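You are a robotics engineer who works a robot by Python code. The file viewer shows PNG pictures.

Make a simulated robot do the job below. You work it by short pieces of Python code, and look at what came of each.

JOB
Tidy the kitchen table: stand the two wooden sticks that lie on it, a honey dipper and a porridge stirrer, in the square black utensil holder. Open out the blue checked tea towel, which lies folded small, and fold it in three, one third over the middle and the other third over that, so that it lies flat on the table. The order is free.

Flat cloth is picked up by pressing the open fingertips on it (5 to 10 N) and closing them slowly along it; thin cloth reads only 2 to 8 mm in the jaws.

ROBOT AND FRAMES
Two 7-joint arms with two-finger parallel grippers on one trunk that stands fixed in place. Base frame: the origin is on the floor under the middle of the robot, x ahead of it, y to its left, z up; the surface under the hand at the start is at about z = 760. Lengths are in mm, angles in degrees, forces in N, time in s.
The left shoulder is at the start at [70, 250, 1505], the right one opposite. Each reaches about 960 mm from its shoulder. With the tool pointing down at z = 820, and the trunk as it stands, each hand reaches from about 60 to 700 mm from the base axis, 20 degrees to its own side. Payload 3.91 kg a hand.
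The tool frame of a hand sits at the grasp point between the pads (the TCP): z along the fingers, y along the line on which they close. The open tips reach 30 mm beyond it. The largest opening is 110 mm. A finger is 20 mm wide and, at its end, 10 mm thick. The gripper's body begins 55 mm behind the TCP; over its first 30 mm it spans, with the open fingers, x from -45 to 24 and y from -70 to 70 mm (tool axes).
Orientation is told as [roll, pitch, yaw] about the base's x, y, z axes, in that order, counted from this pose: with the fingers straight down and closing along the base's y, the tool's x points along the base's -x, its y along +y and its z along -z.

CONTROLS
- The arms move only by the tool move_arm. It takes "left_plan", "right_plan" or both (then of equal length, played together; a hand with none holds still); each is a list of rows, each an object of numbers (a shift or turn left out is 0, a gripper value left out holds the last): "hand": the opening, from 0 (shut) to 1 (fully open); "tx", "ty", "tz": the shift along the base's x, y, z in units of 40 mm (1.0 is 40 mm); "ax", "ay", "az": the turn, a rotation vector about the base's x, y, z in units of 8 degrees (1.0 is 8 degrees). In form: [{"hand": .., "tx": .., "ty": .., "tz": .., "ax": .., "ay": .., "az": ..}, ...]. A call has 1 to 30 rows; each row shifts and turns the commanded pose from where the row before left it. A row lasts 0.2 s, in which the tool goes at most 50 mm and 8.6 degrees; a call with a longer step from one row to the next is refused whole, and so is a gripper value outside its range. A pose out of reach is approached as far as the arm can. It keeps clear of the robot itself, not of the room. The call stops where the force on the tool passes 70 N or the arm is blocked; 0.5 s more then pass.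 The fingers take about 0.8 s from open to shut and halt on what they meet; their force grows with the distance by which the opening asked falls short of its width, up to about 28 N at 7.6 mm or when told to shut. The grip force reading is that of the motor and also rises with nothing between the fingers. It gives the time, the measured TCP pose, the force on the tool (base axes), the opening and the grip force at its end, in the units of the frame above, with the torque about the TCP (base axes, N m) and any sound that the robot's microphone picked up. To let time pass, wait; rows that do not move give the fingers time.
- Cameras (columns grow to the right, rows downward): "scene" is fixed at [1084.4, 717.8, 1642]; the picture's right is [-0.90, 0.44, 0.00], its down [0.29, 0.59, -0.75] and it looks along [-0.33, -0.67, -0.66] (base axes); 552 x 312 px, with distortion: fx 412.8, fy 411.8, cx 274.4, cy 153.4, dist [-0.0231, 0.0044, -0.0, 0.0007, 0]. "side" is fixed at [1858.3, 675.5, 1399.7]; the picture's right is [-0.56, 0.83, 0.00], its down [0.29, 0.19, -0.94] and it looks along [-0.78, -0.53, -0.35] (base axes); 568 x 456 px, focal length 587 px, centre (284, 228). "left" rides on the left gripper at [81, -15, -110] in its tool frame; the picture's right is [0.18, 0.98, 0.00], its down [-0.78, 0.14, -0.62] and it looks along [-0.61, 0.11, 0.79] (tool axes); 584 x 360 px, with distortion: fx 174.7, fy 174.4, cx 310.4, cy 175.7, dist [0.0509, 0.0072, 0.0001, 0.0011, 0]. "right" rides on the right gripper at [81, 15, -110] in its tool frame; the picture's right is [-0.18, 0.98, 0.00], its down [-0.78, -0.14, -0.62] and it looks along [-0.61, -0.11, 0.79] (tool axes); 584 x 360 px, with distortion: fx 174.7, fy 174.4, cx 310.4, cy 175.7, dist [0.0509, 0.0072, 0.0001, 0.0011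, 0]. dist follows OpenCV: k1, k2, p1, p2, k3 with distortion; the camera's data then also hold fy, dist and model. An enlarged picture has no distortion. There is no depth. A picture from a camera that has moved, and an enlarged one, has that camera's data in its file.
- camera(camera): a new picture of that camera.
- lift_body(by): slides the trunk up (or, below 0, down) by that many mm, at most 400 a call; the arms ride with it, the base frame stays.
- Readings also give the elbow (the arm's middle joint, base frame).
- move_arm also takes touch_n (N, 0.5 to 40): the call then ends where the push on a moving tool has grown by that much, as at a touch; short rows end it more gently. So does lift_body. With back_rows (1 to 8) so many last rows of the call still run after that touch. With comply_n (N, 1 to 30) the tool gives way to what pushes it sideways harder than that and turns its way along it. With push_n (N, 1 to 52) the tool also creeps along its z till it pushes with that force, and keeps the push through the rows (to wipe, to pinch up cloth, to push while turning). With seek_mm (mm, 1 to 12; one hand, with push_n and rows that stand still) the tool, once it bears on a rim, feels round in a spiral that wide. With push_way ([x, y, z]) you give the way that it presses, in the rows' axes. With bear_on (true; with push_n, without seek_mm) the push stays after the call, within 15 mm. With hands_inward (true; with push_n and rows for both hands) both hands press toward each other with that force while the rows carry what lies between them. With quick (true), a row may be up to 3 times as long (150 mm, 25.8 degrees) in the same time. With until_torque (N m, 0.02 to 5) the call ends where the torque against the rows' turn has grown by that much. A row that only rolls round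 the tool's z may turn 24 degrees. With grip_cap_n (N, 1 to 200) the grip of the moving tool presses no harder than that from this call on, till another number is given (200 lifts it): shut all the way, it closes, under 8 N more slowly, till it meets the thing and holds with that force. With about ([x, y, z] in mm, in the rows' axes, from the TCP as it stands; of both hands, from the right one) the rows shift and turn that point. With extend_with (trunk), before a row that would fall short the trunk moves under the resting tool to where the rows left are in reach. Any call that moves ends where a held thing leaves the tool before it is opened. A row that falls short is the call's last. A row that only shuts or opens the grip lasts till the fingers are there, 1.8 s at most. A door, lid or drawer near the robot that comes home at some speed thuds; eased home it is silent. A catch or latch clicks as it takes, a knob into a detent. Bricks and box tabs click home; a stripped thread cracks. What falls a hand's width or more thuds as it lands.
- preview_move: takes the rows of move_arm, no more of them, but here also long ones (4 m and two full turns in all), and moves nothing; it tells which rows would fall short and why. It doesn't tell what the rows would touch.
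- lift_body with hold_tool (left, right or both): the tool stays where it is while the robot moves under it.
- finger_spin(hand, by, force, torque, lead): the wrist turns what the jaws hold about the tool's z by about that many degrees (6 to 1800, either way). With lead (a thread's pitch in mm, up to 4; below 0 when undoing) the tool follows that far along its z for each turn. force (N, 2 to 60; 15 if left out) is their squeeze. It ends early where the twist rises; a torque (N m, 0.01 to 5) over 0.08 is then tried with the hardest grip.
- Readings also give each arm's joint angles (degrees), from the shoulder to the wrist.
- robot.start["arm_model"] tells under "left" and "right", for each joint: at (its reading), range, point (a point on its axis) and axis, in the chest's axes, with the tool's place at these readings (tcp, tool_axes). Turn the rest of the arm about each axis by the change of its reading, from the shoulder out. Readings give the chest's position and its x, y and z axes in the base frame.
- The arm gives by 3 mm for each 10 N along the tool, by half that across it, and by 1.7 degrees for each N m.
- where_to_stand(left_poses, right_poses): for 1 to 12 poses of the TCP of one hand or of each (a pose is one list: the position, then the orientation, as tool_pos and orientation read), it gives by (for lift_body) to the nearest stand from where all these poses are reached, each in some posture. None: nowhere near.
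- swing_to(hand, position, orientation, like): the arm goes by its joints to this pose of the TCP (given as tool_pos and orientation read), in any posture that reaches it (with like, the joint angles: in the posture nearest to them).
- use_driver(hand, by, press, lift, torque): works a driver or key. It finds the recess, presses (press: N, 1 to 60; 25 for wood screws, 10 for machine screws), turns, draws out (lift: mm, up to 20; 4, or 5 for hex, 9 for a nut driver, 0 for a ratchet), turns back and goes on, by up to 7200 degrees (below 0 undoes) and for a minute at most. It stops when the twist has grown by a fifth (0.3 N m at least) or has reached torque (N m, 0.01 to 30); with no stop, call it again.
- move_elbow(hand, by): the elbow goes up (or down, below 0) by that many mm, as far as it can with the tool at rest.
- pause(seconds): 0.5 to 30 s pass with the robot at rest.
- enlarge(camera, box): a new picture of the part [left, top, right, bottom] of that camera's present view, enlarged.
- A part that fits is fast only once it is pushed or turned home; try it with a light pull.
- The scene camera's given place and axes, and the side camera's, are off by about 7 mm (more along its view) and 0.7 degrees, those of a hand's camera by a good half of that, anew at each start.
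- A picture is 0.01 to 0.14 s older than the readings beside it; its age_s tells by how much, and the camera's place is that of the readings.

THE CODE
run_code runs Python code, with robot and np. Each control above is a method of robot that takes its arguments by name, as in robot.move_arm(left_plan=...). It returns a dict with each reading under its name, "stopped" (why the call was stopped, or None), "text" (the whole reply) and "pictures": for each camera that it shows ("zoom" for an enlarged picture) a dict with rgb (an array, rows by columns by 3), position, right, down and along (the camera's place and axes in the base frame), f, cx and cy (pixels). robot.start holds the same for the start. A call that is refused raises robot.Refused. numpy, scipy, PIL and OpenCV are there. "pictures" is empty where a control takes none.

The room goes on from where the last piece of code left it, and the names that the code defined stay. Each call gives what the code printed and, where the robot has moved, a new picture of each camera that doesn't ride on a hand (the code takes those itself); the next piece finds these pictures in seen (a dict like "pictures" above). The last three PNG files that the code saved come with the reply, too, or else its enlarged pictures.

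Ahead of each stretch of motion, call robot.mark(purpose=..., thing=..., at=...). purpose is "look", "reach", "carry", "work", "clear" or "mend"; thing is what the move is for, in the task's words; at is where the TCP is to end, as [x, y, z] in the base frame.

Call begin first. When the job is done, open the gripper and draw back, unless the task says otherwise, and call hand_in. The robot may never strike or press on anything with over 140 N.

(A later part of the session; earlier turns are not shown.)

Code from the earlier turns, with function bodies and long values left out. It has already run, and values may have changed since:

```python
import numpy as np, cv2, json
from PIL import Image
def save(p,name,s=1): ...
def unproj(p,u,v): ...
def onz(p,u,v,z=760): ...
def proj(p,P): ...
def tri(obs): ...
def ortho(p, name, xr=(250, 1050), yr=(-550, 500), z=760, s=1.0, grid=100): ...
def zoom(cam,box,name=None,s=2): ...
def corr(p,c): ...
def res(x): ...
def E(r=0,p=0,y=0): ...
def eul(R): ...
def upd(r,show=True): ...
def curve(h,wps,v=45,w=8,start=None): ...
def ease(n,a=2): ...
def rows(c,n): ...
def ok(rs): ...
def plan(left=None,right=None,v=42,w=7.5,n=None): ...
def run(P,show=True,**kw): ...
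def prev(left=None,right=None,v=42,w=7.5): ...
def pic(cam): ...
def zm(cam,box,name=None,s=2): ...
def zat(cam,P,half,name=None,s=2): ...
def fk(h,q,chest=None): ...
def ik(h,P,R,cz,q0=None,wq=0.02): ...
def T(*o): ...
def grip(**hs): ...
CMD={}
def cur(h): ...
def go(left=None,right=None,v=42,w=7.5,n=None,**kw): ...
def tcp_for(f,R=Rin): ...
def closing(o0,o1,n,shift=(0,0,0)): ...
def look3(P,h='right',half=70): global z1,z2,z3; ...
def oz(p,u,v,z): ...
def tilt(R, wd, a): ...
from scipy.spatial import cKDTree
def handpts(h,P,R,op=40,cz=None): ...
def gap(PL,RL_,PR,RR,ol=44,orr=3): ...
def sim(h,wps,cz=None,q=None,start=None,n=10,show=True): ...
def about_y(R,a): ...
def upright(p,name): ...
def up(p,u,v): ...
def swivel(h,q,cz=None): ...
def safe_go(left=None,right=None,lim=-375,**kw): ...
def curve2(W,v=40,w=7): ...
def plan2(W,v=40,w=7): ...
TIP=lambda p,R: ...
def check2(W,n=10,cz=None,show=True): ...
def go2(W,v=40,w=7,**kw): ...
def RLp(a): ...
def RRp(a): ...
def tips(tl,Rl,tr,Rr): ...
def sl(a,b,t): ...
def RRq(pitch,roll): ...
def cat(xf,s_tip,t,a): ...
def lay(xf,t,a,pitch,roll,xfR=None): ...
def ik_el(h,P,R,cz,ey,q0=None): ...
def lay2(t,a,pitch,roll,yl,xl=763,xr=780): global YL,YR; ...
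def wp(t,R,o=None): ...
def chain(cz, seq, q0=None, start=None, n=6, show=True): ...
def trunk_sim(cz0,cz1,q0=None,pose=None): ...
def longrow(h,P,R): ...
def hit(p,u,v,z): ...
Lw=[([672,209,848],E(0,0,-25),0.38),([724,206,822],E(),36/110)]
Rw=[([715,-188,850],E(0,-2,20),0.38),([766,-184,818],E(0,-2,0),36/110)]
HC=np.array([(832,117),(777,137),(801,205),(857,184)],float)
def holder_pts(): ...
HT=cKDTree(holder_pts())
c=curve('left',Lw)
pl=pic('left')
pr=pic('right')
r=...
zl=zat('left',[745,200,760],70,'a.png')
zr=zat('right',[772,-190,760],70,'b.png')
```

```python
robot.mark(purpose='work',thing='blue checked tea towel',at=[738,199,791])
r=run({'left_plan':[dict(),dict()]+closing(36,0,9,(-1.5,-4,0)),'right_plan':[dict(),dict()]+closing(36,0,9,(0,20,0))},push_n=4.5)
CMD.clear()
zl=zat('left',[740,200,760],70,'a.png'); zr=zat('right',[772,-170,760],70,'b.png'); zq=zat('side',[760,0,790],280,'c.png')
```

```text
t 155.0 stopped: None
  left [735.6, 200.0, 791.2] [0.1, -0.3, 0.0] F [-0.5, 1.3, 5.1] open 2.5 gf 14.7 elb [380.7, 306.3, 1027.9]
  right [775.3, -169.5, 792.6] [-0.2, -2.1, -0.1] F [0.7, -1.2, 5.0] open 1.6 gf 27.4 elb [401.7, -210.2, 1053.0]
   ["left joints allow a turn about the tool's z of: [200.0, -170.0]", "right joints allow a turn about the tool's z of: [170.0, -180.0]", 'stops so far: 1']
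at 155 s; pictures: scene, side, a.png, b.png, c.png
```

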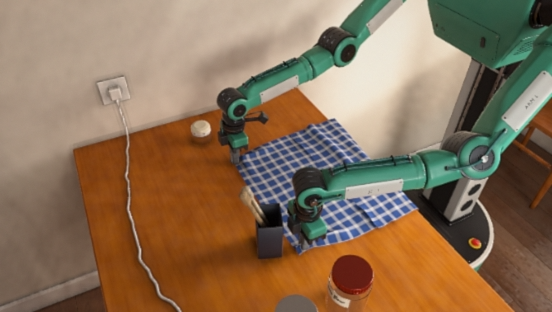

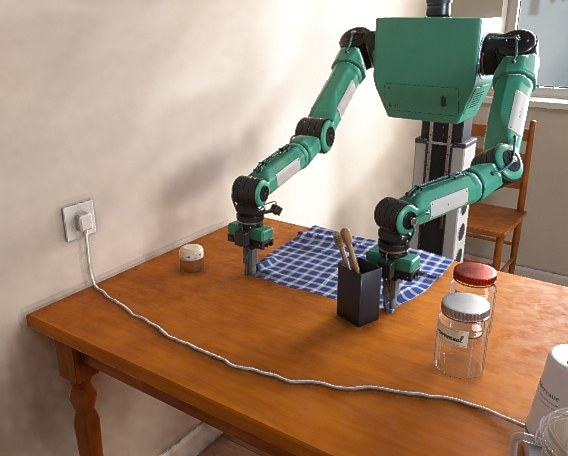

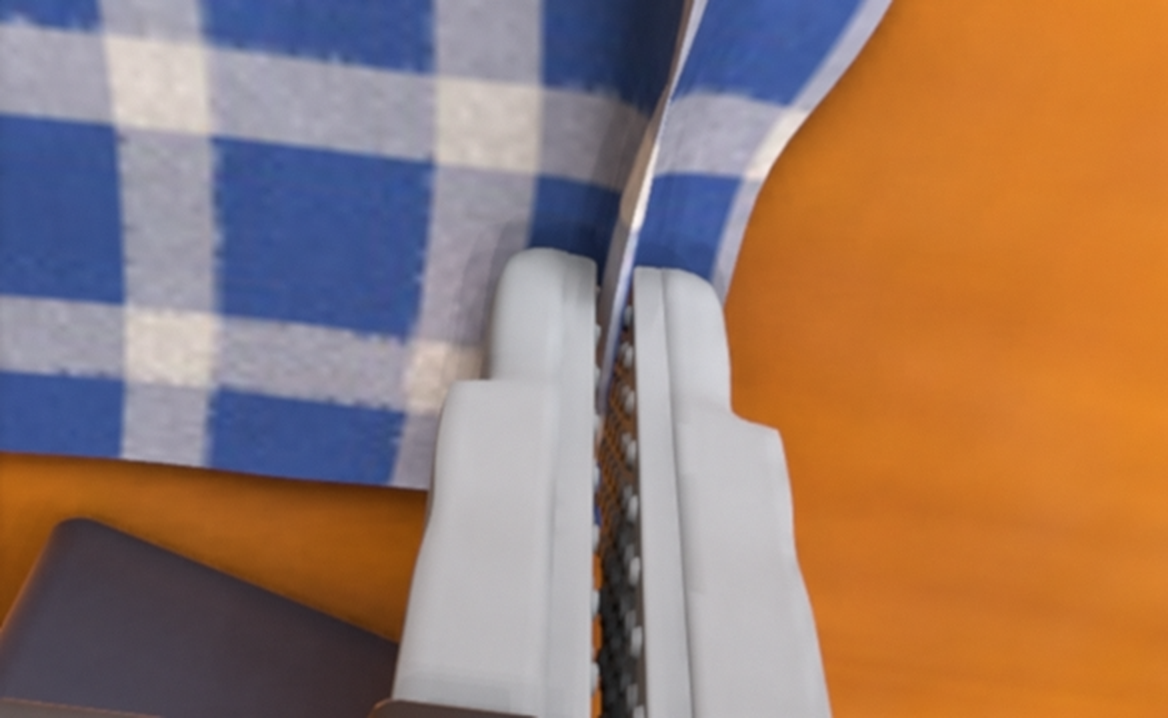

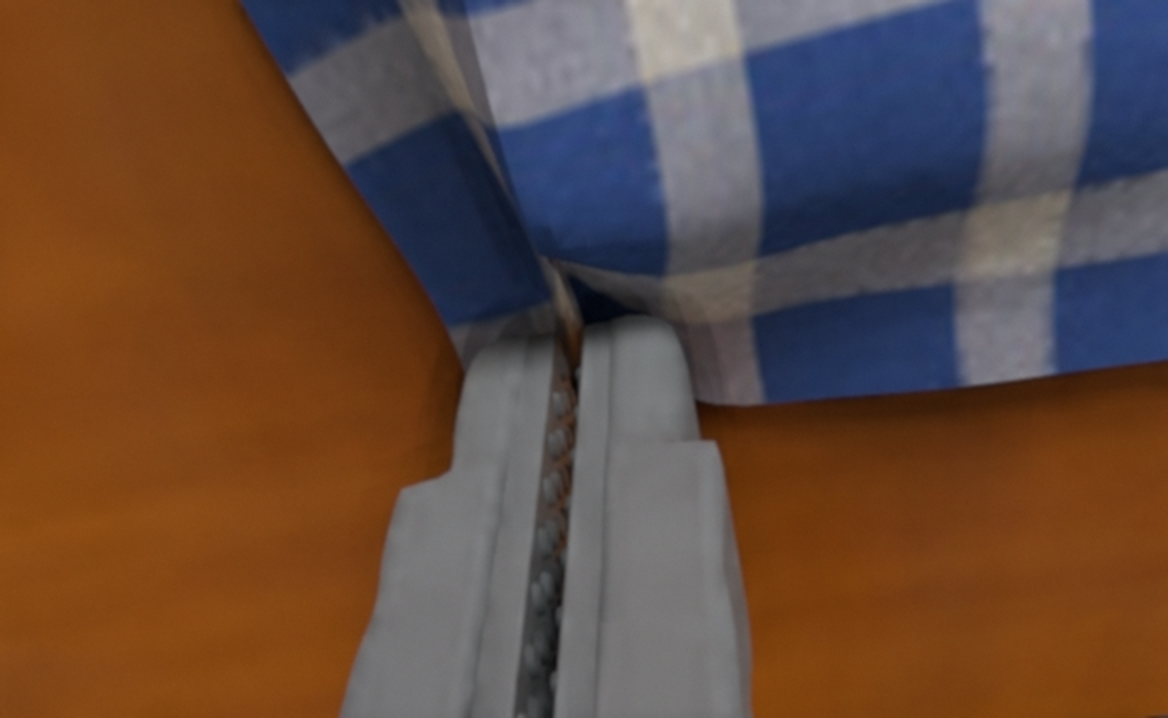

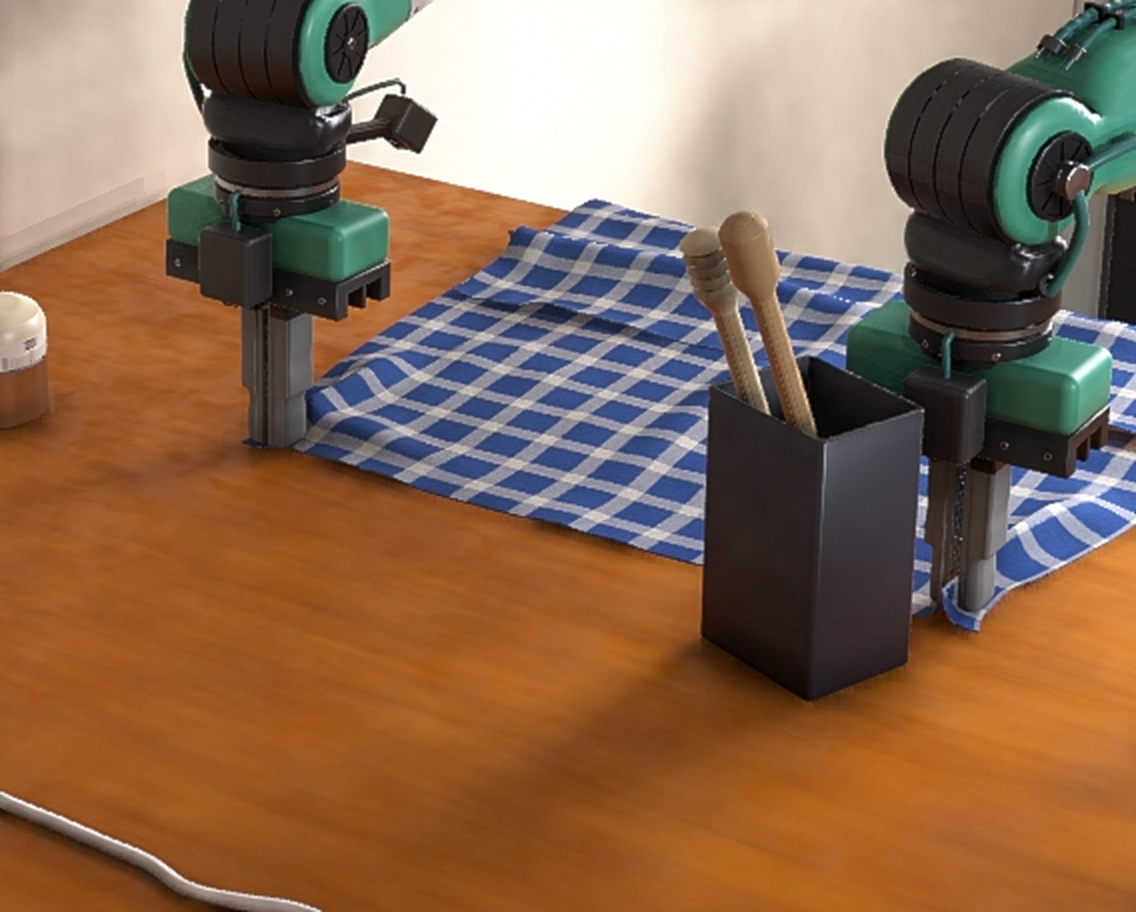

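```python
PP=lambda a:E(0,-a,0)
W=[tips([733,199.5,795],PP(8),[773,-169,796],PP(9)),tips([731,199.5,855],PP(26),[770,-169,856],PP(26)),tips([748,199.5,925],PP(44),[778,-169,925],PP(44))]
okk=check2(W,n=6)
cs=curve2(W); print([round(HT.query(handpts('left',*cs['left']['f'](t)[:2],2))[0].min()) for t in np.linspace(0,cs['left']['S'],10)])
if okk:
    robot.mark(purpose='work',thing='blue checked tea towel',at=list(W[-1][0].round()))
    P,cs=plan2(W,v=16,w=4.5)
    for k in P:
        for row in P[k]: row['hand']=0.0
    r=run(P)
    for h,c in cs.items():
        if r['stopped']: CMD.pop(h,None)
        else: CMD[h]=c['f'](c['S'])[:2]
    zat('side',[600,0,820],330,'a.png'); zm('scene',[215,100,440,270],'b.png'); save(pic('right'),'c.png')
```

```text
[733. 200. 793.] [ 773. -169.  794.] span 371 elbR [ 372. -209. 1015.] qL [ 45  14 -38  59  32 -86  23] qR [ 46  -6  -3  46  -3 -84   6]
[731. 199. 819.] [ 771. -169.  820.] span 371 elbR [ 346. -209.  988.] qL [ 42  17 -38  70  29 -84  27] qR [ 41  -6  -4  58  -4 -85   6]
[730. 200. 842.] [ 769. -169.  843.] span 371 elbR [ 325. -209.  969.] qL [ 39  19 -37  78  26 -82  30] qR [ 37  -6  -4  68  -4 -83   6]
[733. 199. 868.] [ 772. -169.  868.] span 371 elbR [ 310. -209.  957.] qL [ 37  21 -37  84  22 -79  32] qR [ 34  -5  -5  75  -5 -80   6]
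[739. 199. 895.] [ 775. -169.  896.] span 370 elbR [ 297. -212.  947.] qL [ 36  22 -36  89  18 -76  34] qR [ 32  -5  -6  80  -6 -76   7]
[748. 200. 925.] [ 778. -169.  925.] span 370 elbR [ 287. -214.  940.] qL [ 35  23 -36  92  14 -72  35] qR [ 30  -5  -6  85  -6 -72   7]
min elbow y -214.0 ik err 0 | every row is in reach
[8, 17, 28, 45, 51, 51, 49, 47, 50, 60]
t 158.0 stopped: None
  left [726.9, 198.6, 945.1] [-0.1, -43.4, 0.2] F [0.0, -0.2, 0.2] open 2.5 gf 14.7 elb [302.0, 401.6, 984.1]
  right [753.3, -166.8, 944.2] [0.0, -43.7, 0.1] F [0.7, 0.8, -0.8] open 1.6 gf 28.2 elb [281.6, -212.3, 936.9]
   ["left joints allow a turn about the tool's z of: [280.0, -130.0]", "right joints allow a turn about the tool's z of: [20.0, -280.0]", 'stops so far: 1']
at 158 s; pictures: scene, side, a.png, b.png, c.png
```

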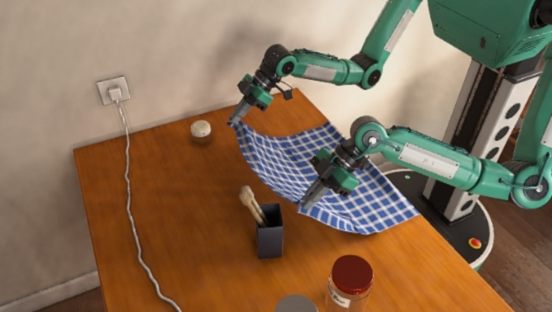

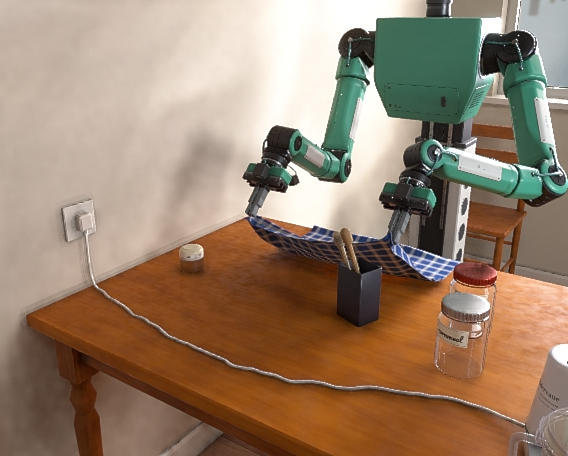

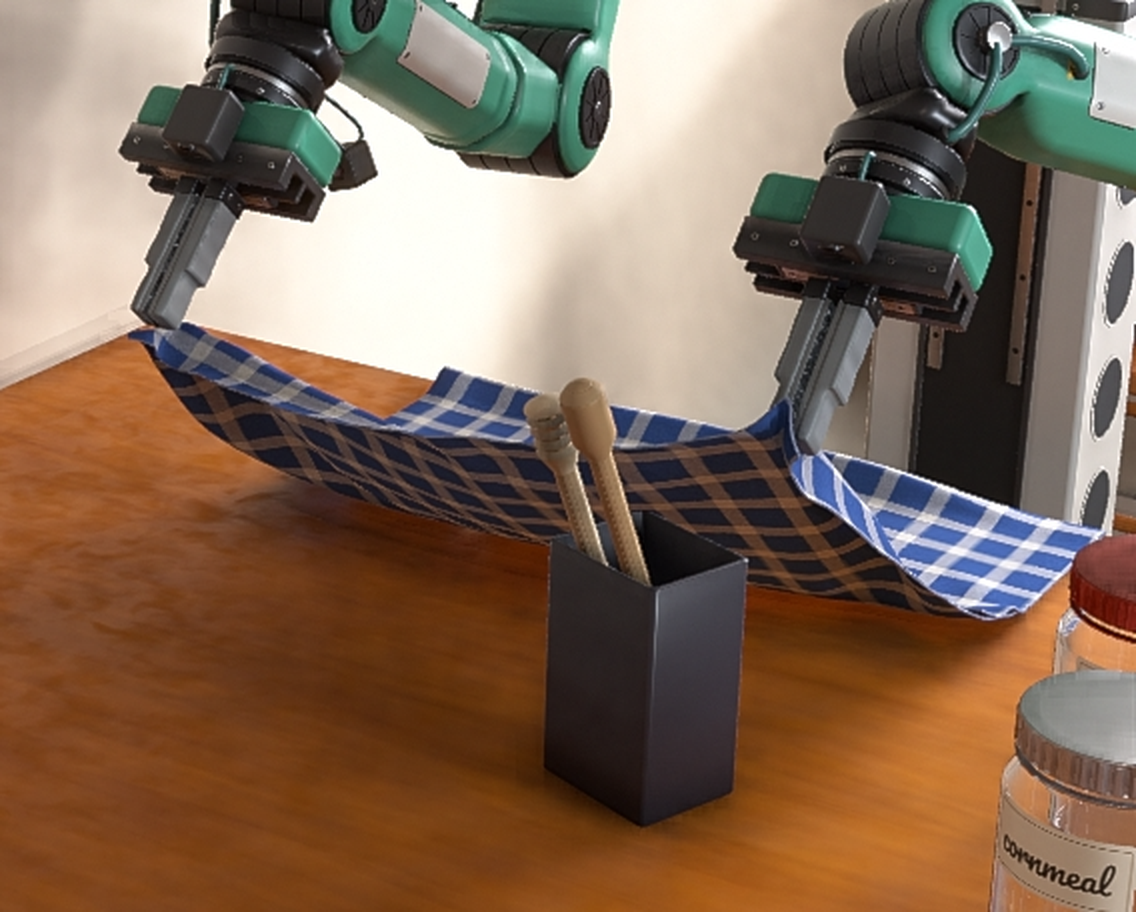

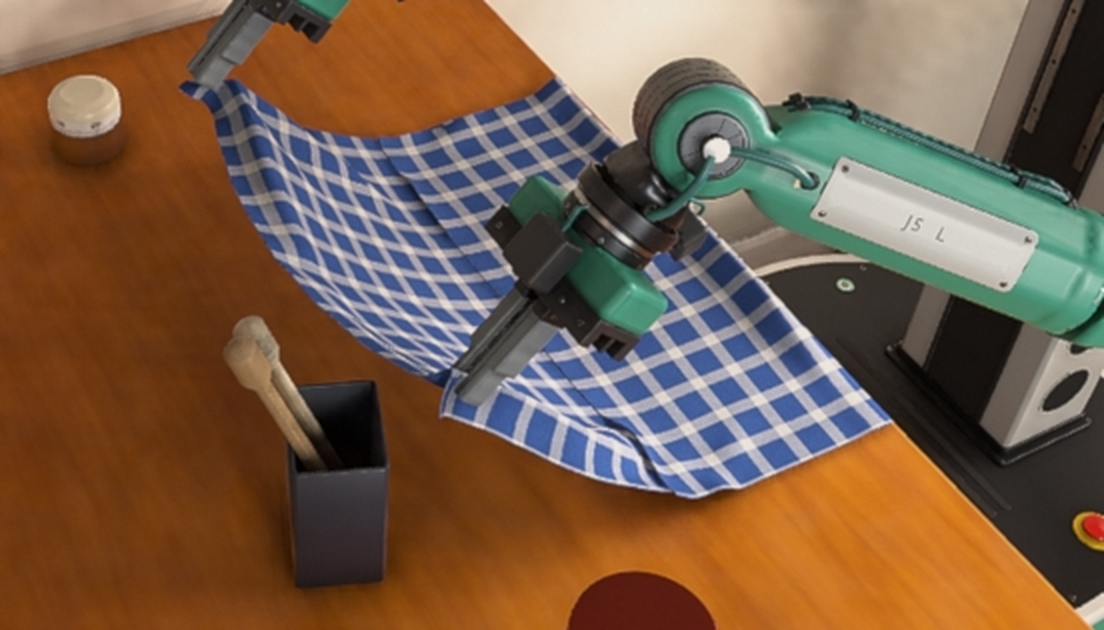

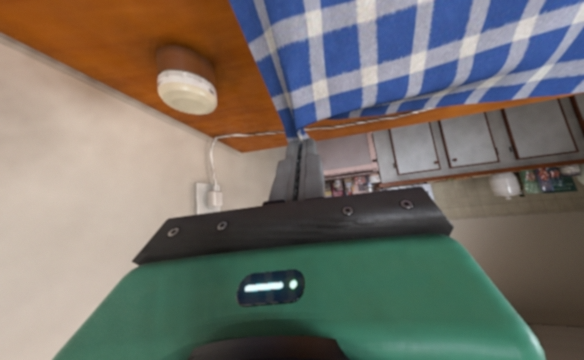

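```python
pR=TIP(*cur('right')[:2]); print(pR, TIP(*cur('left')[:2]))
z1=zat('right',pR,45,None); z2=zat('side',pR,50,None); z3=zat('scene',pR,50,None)
ims=[cv2.resize(np.asarray(z['rgb']).astype(np.uint8),(600,400)) for z in(z1,z2,z3)]
Image.fromarray(np.hstack(ims)).save('a.png')
zS=zm('scene',[215,100,440,270]); ortho(zS,'o1.png',xr=(330,850),yr=(-300,330),z=763,s=1.7,grid=50)
z4=zat('scene',[400,225,760],60,None); z5=zat('scene',[400,-215,760],60,None); z6=zat('side',[400,-215,760],60,None)
ims=[cv2.resize(np.asarray(z['rgb']).astype(np.uint8),(600,400)) for z in(z4,z5,z6)]
Image.fromarray(np.hstack(ims)).save('c.png')
```

```text
[ 774.02644076 -166.7638255   922.51098562] [748.  199.5 925. ]
at 158 s; pictures: a.png, o1.png, c.png
```

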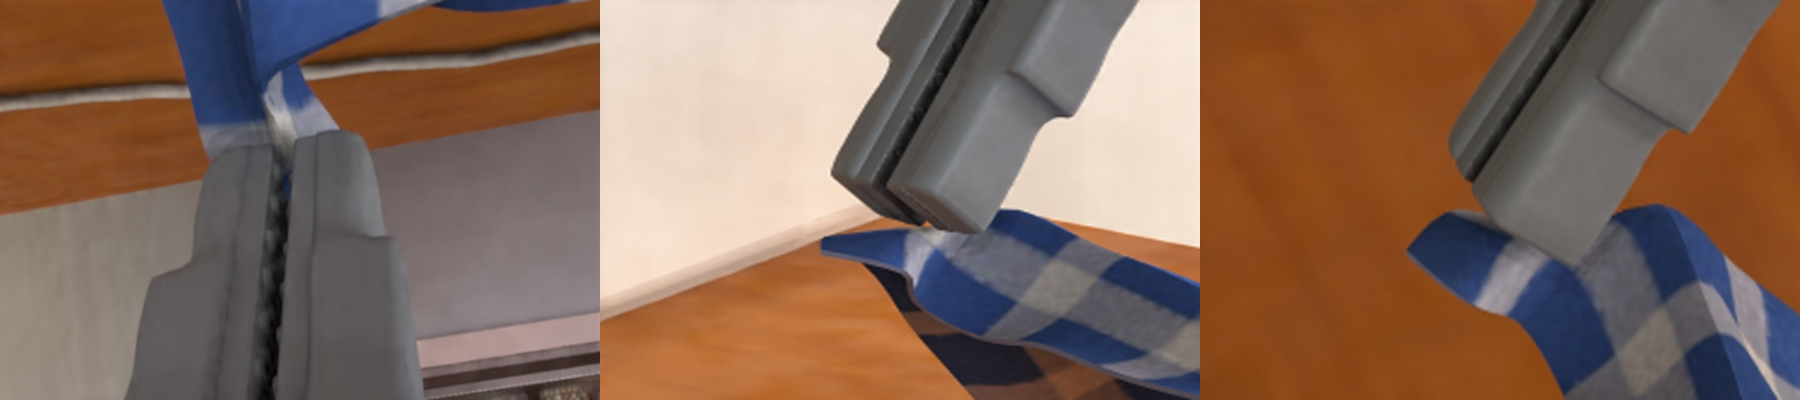

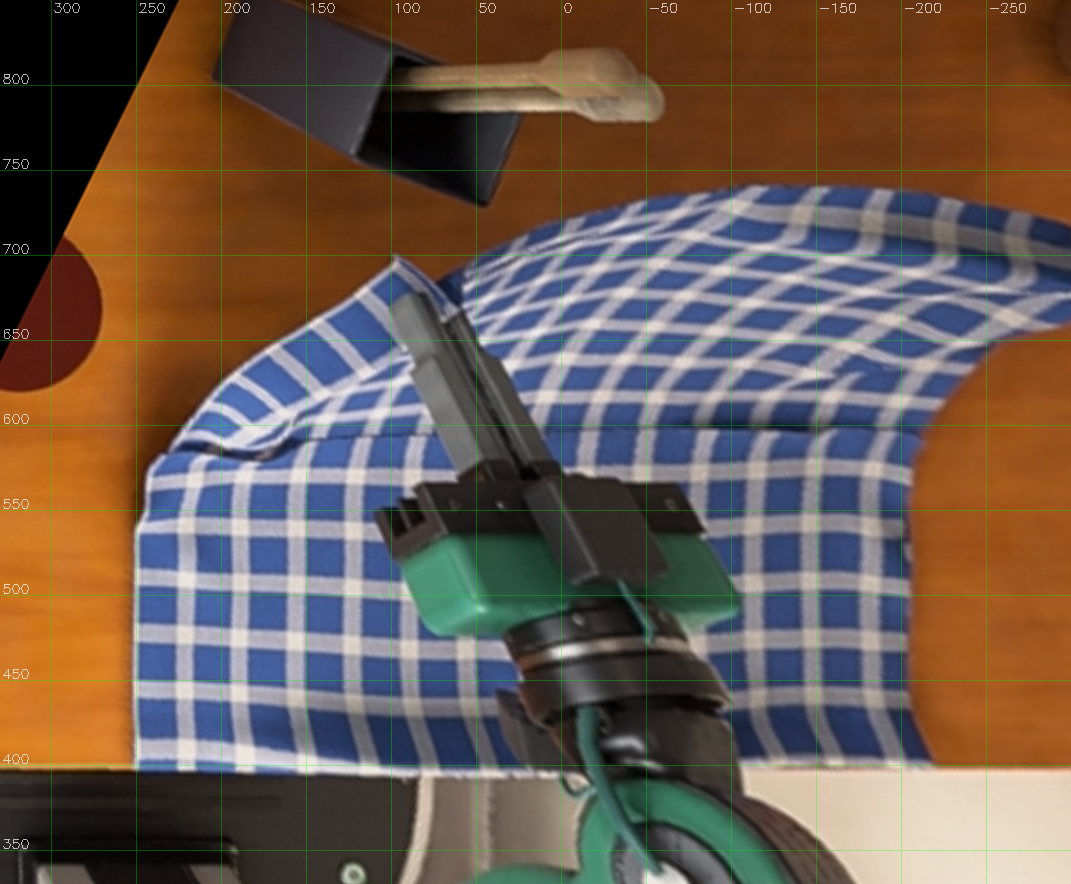

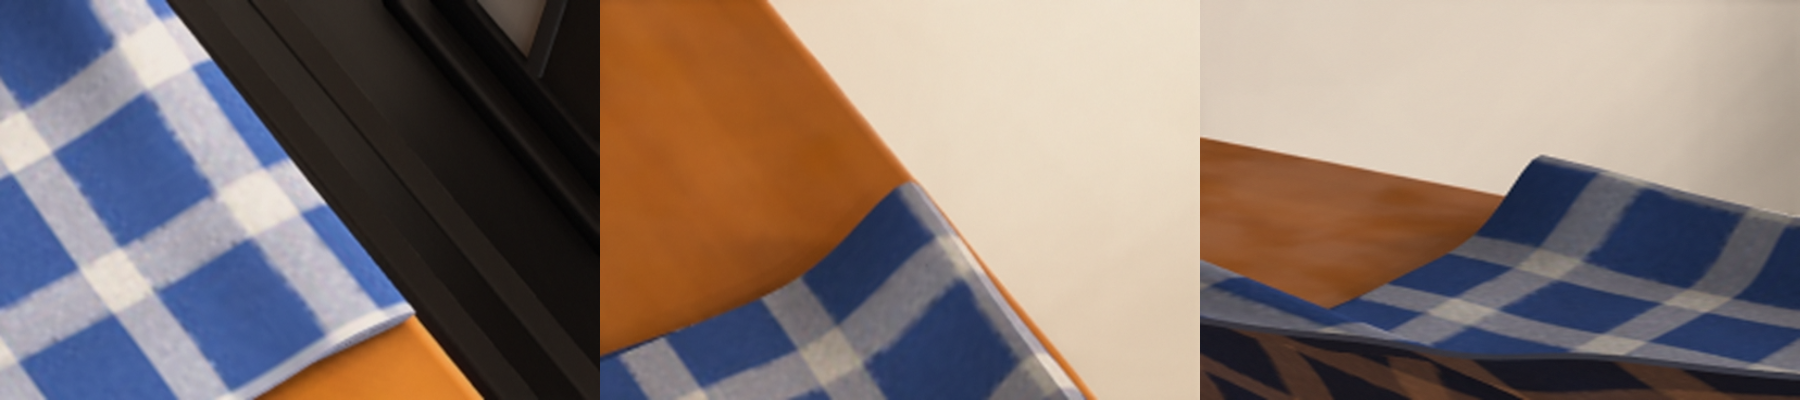

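```python
def run2(W,v,w):
    P,cs=plan2(W,v=v,w=w)
    r=run(P)
    for h,c in cs.items():
        if r['stopped']: CMD.pop(h,None)
        else: CMD[h]=c['f'](c['S'])[:2]
    return r
W=[tips([787,199,955],PP(50),[802,-167,950],PP(50))]
if check2(W,n=2):
    robot.mark(purpose='work',thing='blue checked tea towel',at=list(W[-1][0].round()))
    r=run2(W,v=10,w=3)
    zat('side',[600,0,820],330,'a.png'); zS=zm('scene',[215,100,440,270]); ortho(zS,'o1.png',xr=(330,850),yr=(-300,330),z=763,s=1.7,grid=50)
    z4=zat('scene',[420,235,760],60,None); z5=zat('scene',[420,-205,760],60,None); z6=zat('side',[420,-205,760],60,None)
    ims=[cv2.resize(np.asarray(z['rgb']).astype(np.uint8),(600,400)) for z in(z4,z5,z6)]
    Image.fromarray(np.hstack(ims)).save('c.png')
```

```text
[768. 199. 940.] [ 788. -167.  936.] span 367 elbR [ 290. -214.  941.] qL [ 38  23 -37  91  13 -69  37] qR [ 31  -5  -7  85  -7 -70   7]
[787. 199. 955.] [ 802. -167.  950.] span 366 elbR [ 296. -214.  946.] qL [ 39  23 -37  89  12 -67  36] qR [ 32  -5  -7  84  -7 -67   8]
min elbow y -214.0 ik err 0 | every row is in reach
t 159.9 stopped: None
  left [764.4, 197.6, 972.5] [-0.1, -49.5, 0.2] F [-0.6, 0.8, -0.3] open 2.5 gf 13.9 elb [316.3, 392.8, 993.2]
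  right [777.9, -168.3, 969.0] [-0.1, -50.1, 0.2] F [0.6, 0.1, 0.0] open 1.6 gf 28.2 elb [293.8, -216.2, 945.6]
   ["left joints allow a turn about the tool's z of: [290.0, -130.0]", "right joints allow a turn about the tool's z of: [30.0, -290.0]", 'stops so far: 1']
at 161 s; pictures: scene, side, a.png, o1.png, c.png
```

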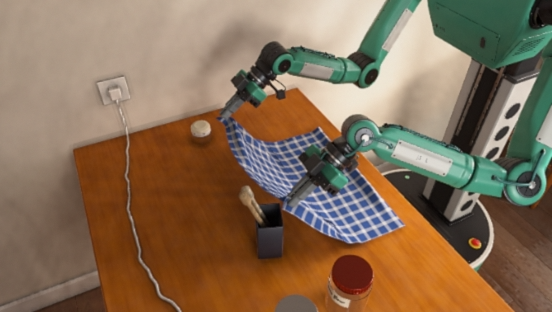

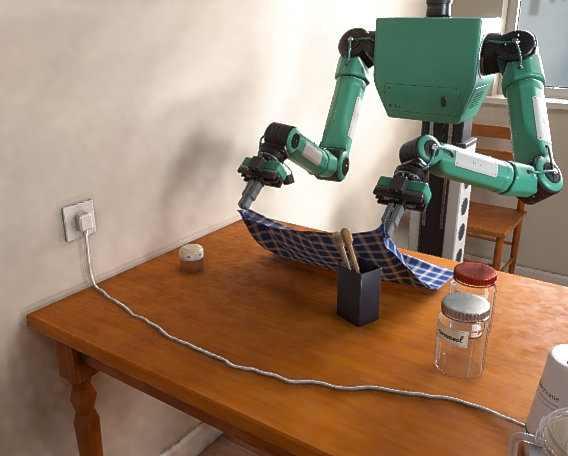

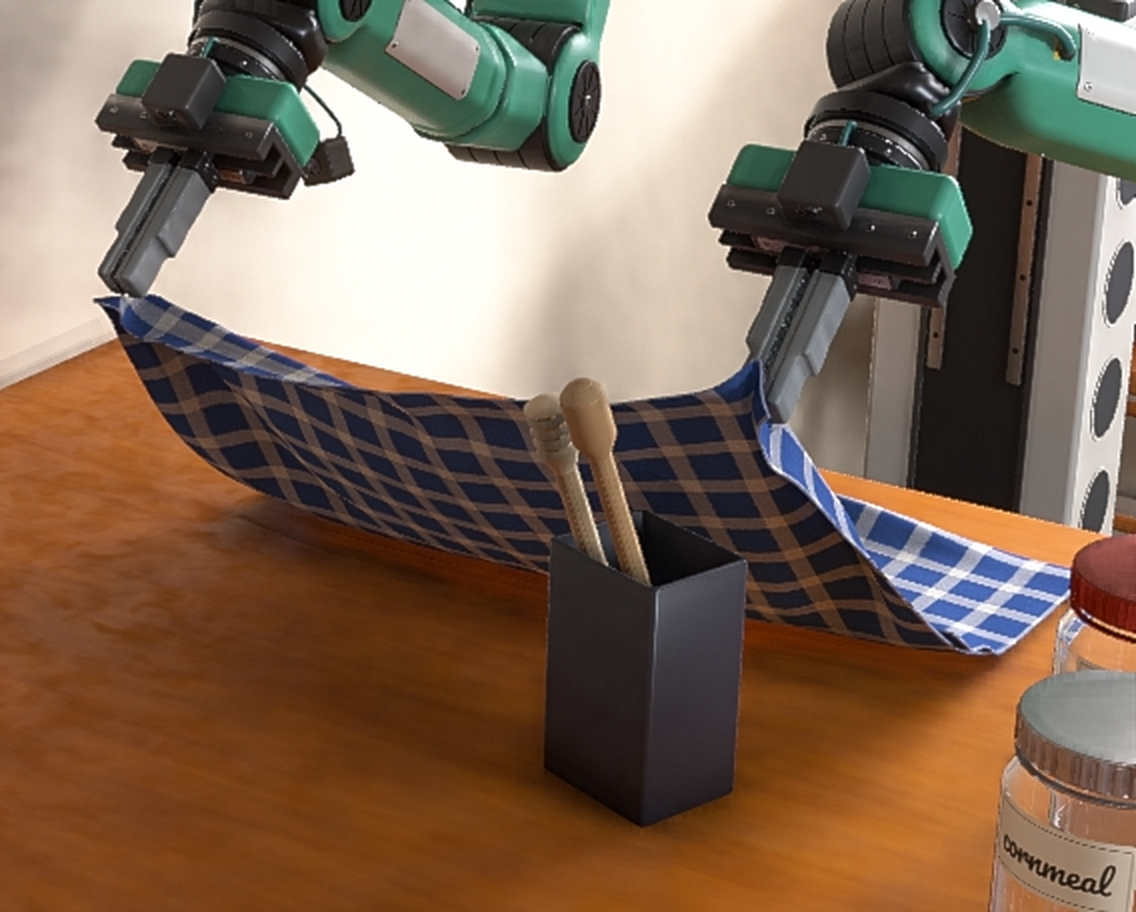

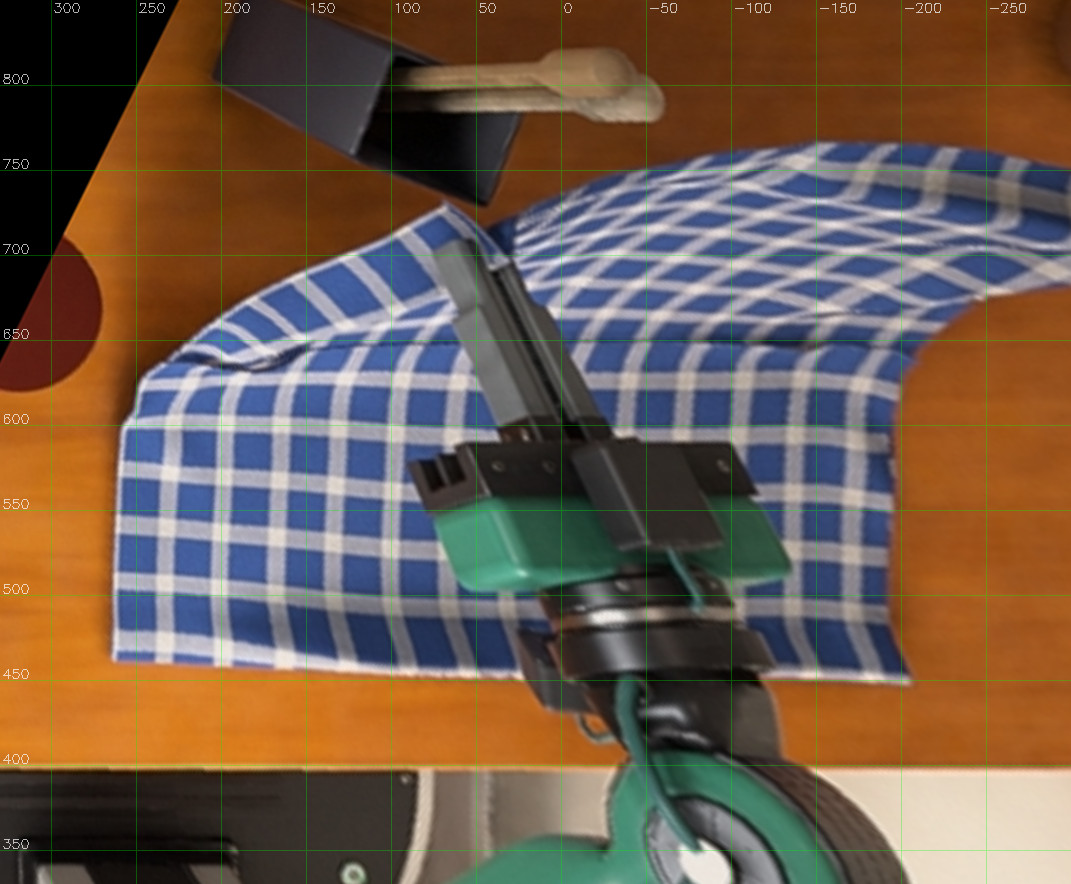

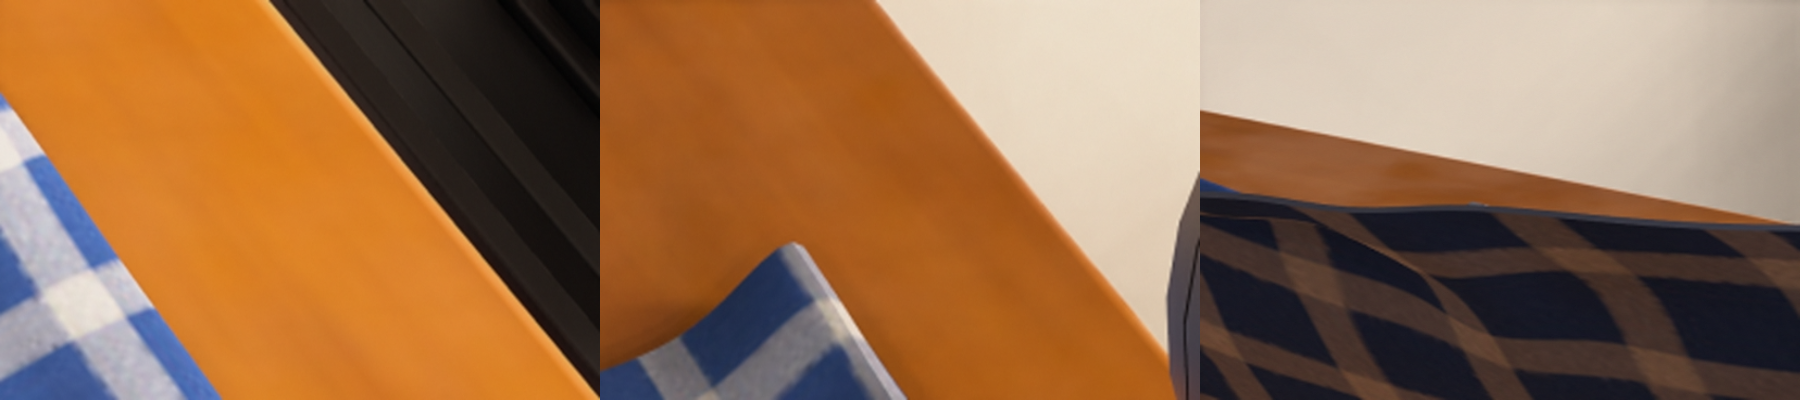

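```python
zA=zat('scene',[550,245,765],130,None); ortho(zA,'a.png',xr=(430,700),yr=(150,300),z=763,s=4,grid=25)
zB=zat('scene',[550,-190,765],130,None); ortho(zB,'b.png',xr=(430,700),yr=(-260,-110),z=763,s=4,grid=25)
def tabgap(h,P,R,op=3):
    p=handpts(h,P,R,op); p=p[np.linalg.norm(p-TIP(P,R),axis=1)>70]
    dx=np.maximum(393-p[:,0],0); dz=p[:,2]-760
    d=np.where(dx>0,np.hypot(dx,np.maximum(dz,0)),dz); return round(d.min())
W=[tips([730,205,958],PP(58),[738,-161,958],PP(58)),
   tips([655,212,946],PP(64),[655,-154,950],PP(64)),
   tips([600,215,912],PP(68),[595,-151,917],PP(68)),
   tips([555,217,864],PP(71),[547,-149,868],PP(71)),
   tips([520,218,822],PP(74),[510,-148,824],PP(74)),
   tips([500,219,797],PP(78),[489,-147,797],PP(78))]
check2(W,n=12)
cs=curve2(W)
for h in cs: print([tabgap(h,*cs[h]['f'](t)[:2]) for t in np.linspace(0,cs[h]['S'],25)])
```

```text
[760. 202. 957.] [ 771. -164.  955.] span 366 elbR [ 262. -215.  924.] qL [ 34  25 -36  96   7 -65  39] qR [ 26  -5  -8  92  -9 -65   8]
[732. 205. 958.] [ 740. -161.  958.] span 366 elbR [ 228. -213.  908.] qL [ 30  27 -35 102   3 -64  42] qR [ 20  -5  -9  99 -10 -63   9]
[703. 208. 957.] [ 708. -158.  957.] span 366 elbR [ 193. -214.  895.] qL [ 25  28 -35 107  -1 -63  44] qR [ 15  -5 -10 105 -12 -61   9]
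[675. 210. 951.] [ 677. -156.  954.] span 366 elbR [ 157. -212.  885.] qL [ 20  30 -34 111  -5 -62  46] qR [ 10  -5 -11 110 -13 -59  10]
[647. 212. 943.] [ 647. -154.  948.] span 366 elbR [ 121. -213.  878.] qL [ 15  31 -34 115  -9 -60  48] qR [  5  -5 -12 114 -15 -56  11]
[621. 214. 928.] [ 618. -152.  933.] span 366 elbR [  82. -215.  875.] qL [ 10  32 -33 117 -15 -57  51] qR [ -1  -4 -13 116 -17 -51  12]
[597. 215. 910.] [ 592. -151.  915.] span 366 elbR [  44. -216.  875.] qL [  5  32 -33 118 -21 -53  54] qR [ -7  -4 -13 118 -20 -45  14]
[576. 216. 888.] [ 569. -150.  893.] span 366 elbR [  10. -215.  879.] qL [  0  31 -32 118 -27 -50  58] qR [-11  -4 -13 118 -22 -39  15]
[556. 217. 865.] [ 548. -149.  869.] span 366 elbR [ -21. -209.  886.] qL [ -5  30 -31 117 -34 -45  62] qR [-16  -5 -12 116 -25 -32  17]
[537. 218. 842.] [ 527. -148.  845.] span 366 elbR [ -49. -201.  894.] qL [-10  29 -30 115 -42 -41  66] qR [-20  -6 -11 115 -27 -25  18]
[518. 218. 819.] [ 508. -148.  821.] span 366 elbR [ -72. -184.  905.] qL [-14  26 -28 113 -52 -36  73] qR [-24  -9  -9 112 -30 -16  19]
[500. 219. 797.] [ 489. -147.  797.] span 366 elbR [ -89. -159.  917.] qL [-18  24 -27 109 -69 -31  87] qR [-27 -13  -5 108 -32  -4  18]
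min elbow y -216.0 ik err 0 | every row is in reach
[193, 188, 183, 178, 174, 170, 166, 160, 154, 148, 141, 132, 121, 109, 98, 86, 73, 59, 46, 33, 20, 14, 18, 22, 25]
[188, 185, 181, 178, 174, 170, 166, 162, 157, 151, 145, 137, 126, 114, 103, 91, 77, 64, 50, 37, 26, 24, 28, 32, 30]
at 161 s; pictures: scene, side, a.png, b.png
```

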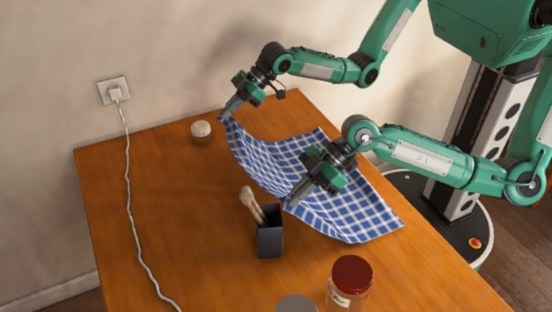

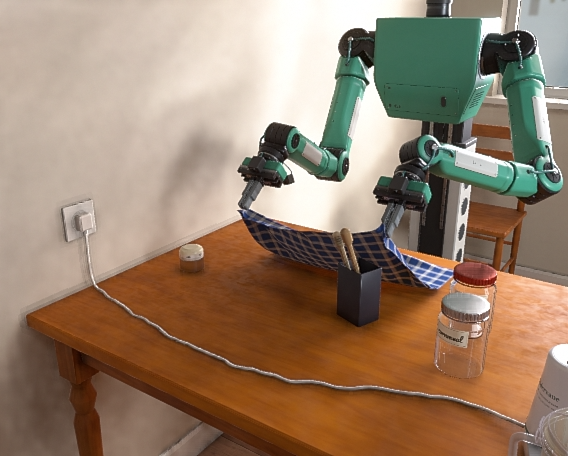

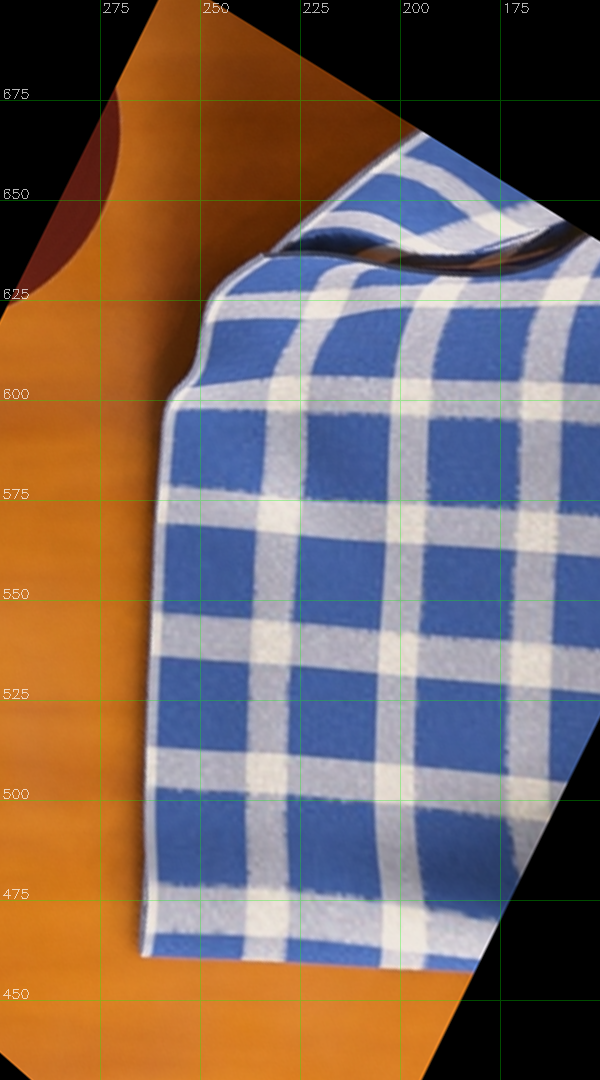

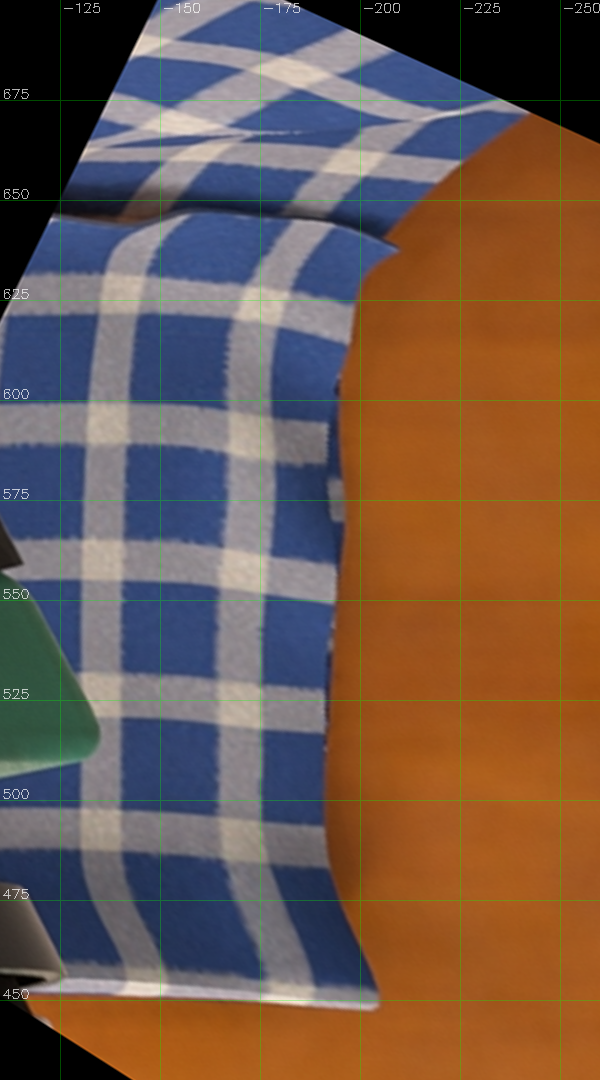

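```python
PY=lambda a,y:E(0,0,y)*E(0,-a,0)
W=[tips([730,205,958],PP(58),[738,-161,958],PY(58,1)),
   tips([655,212,946],PP(64),[655,-154,950],PY(64,3)),
   tips([600,215,912],PP(68),[595,-151,917],PY(68,5)),
   tips([555,217,866],PP(71),[546,-149,869],PY(71,7)),
   tips([518,218,824],PP(75),[506,-148,824],PY(74,8))]
if check2(W,n=6):
    robot.mark(purpose='work',thing='blue checked tea towel',at=list(W[-1][0].round()))
    r=run2(W,v=20,w=4)
    zat('side',[580,30,800],330,'a.png'); zS=zm('scene',[215,100,440,270],'b.png'); ortho(zS,'o1.png',xr=(330,850),yr=(-300,330),z=763,s=1.7,grid=50)
```

```text
[737. 204. 958.] [ 746. -162.  958.] span 366 elbR [ 234. -217.  910.] qL [ 30  26 -36 101   4 -64  41] qR [ 21  -4  -9  98  -9 -63   8]
[685. 210. 953.] [ 688. -156.  955.] span 366 elbR [ 171. -223.  887.] qL [ 22  29 -34 110  -3 -62  45] qR [ 12  -3 -11 108 -10 -59   8]
[635. 213. 937.] [ 633. -153.  942.] span 366 elbR [ 105. -234.  875.] qL [ 13  31 -33 116 -12 -58  49] qR [  2  -2 -12 116 -10 -53   9]
[591. 215. 904.] [ 585. -151.  909.] span 366 elbR [  37. -246.  875.] qL [  3  31 -32 118 -22 -52  55] qR [ -8   0 -13 118 -11 -43  10]
[553. 217. 864.] [ 544. -149.  867.] span 366 elbR [ -20. -255.  883.] qL [ -6  30 -31 117 -35 -45  62] qR [-16   2 -13 117 -12 -31  11]
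[518. 218. 824.] [ 506. -148.  824.] span 366 elbR [ -66. -251.  897.] qL [-14  27 -28 113 -53 -36  74] qR [-23   1 -12 113 -14 -17  11]
min elbow y -255.0 ik err 0 | every row is in reach
t 164.9 stopped: None
  left [489.3, 218.4, 829.2] [-0.6, -74.3, 0.7] F [-1.5, -0.5, 0.1] open 2.5 gf 14.3 elb [2.3, 425.1, 925.3]
  right [478.5, -152.5, 831.9] [-0.2, -74.1, 7.9] F [0.3, -0.2, -0.2] open 1.6 gf 28.1 elb [-65.0, -249.0, 898.0]
   ["left joints allow a turn about the tool's z of: [310.0, -180.0]", "right joints allow a turn about the tool's z of: [60.0, -310.0]", 'stops so far: 1']
at 165 s; pictures: scene, side, a.png, b.png, o1.png
```

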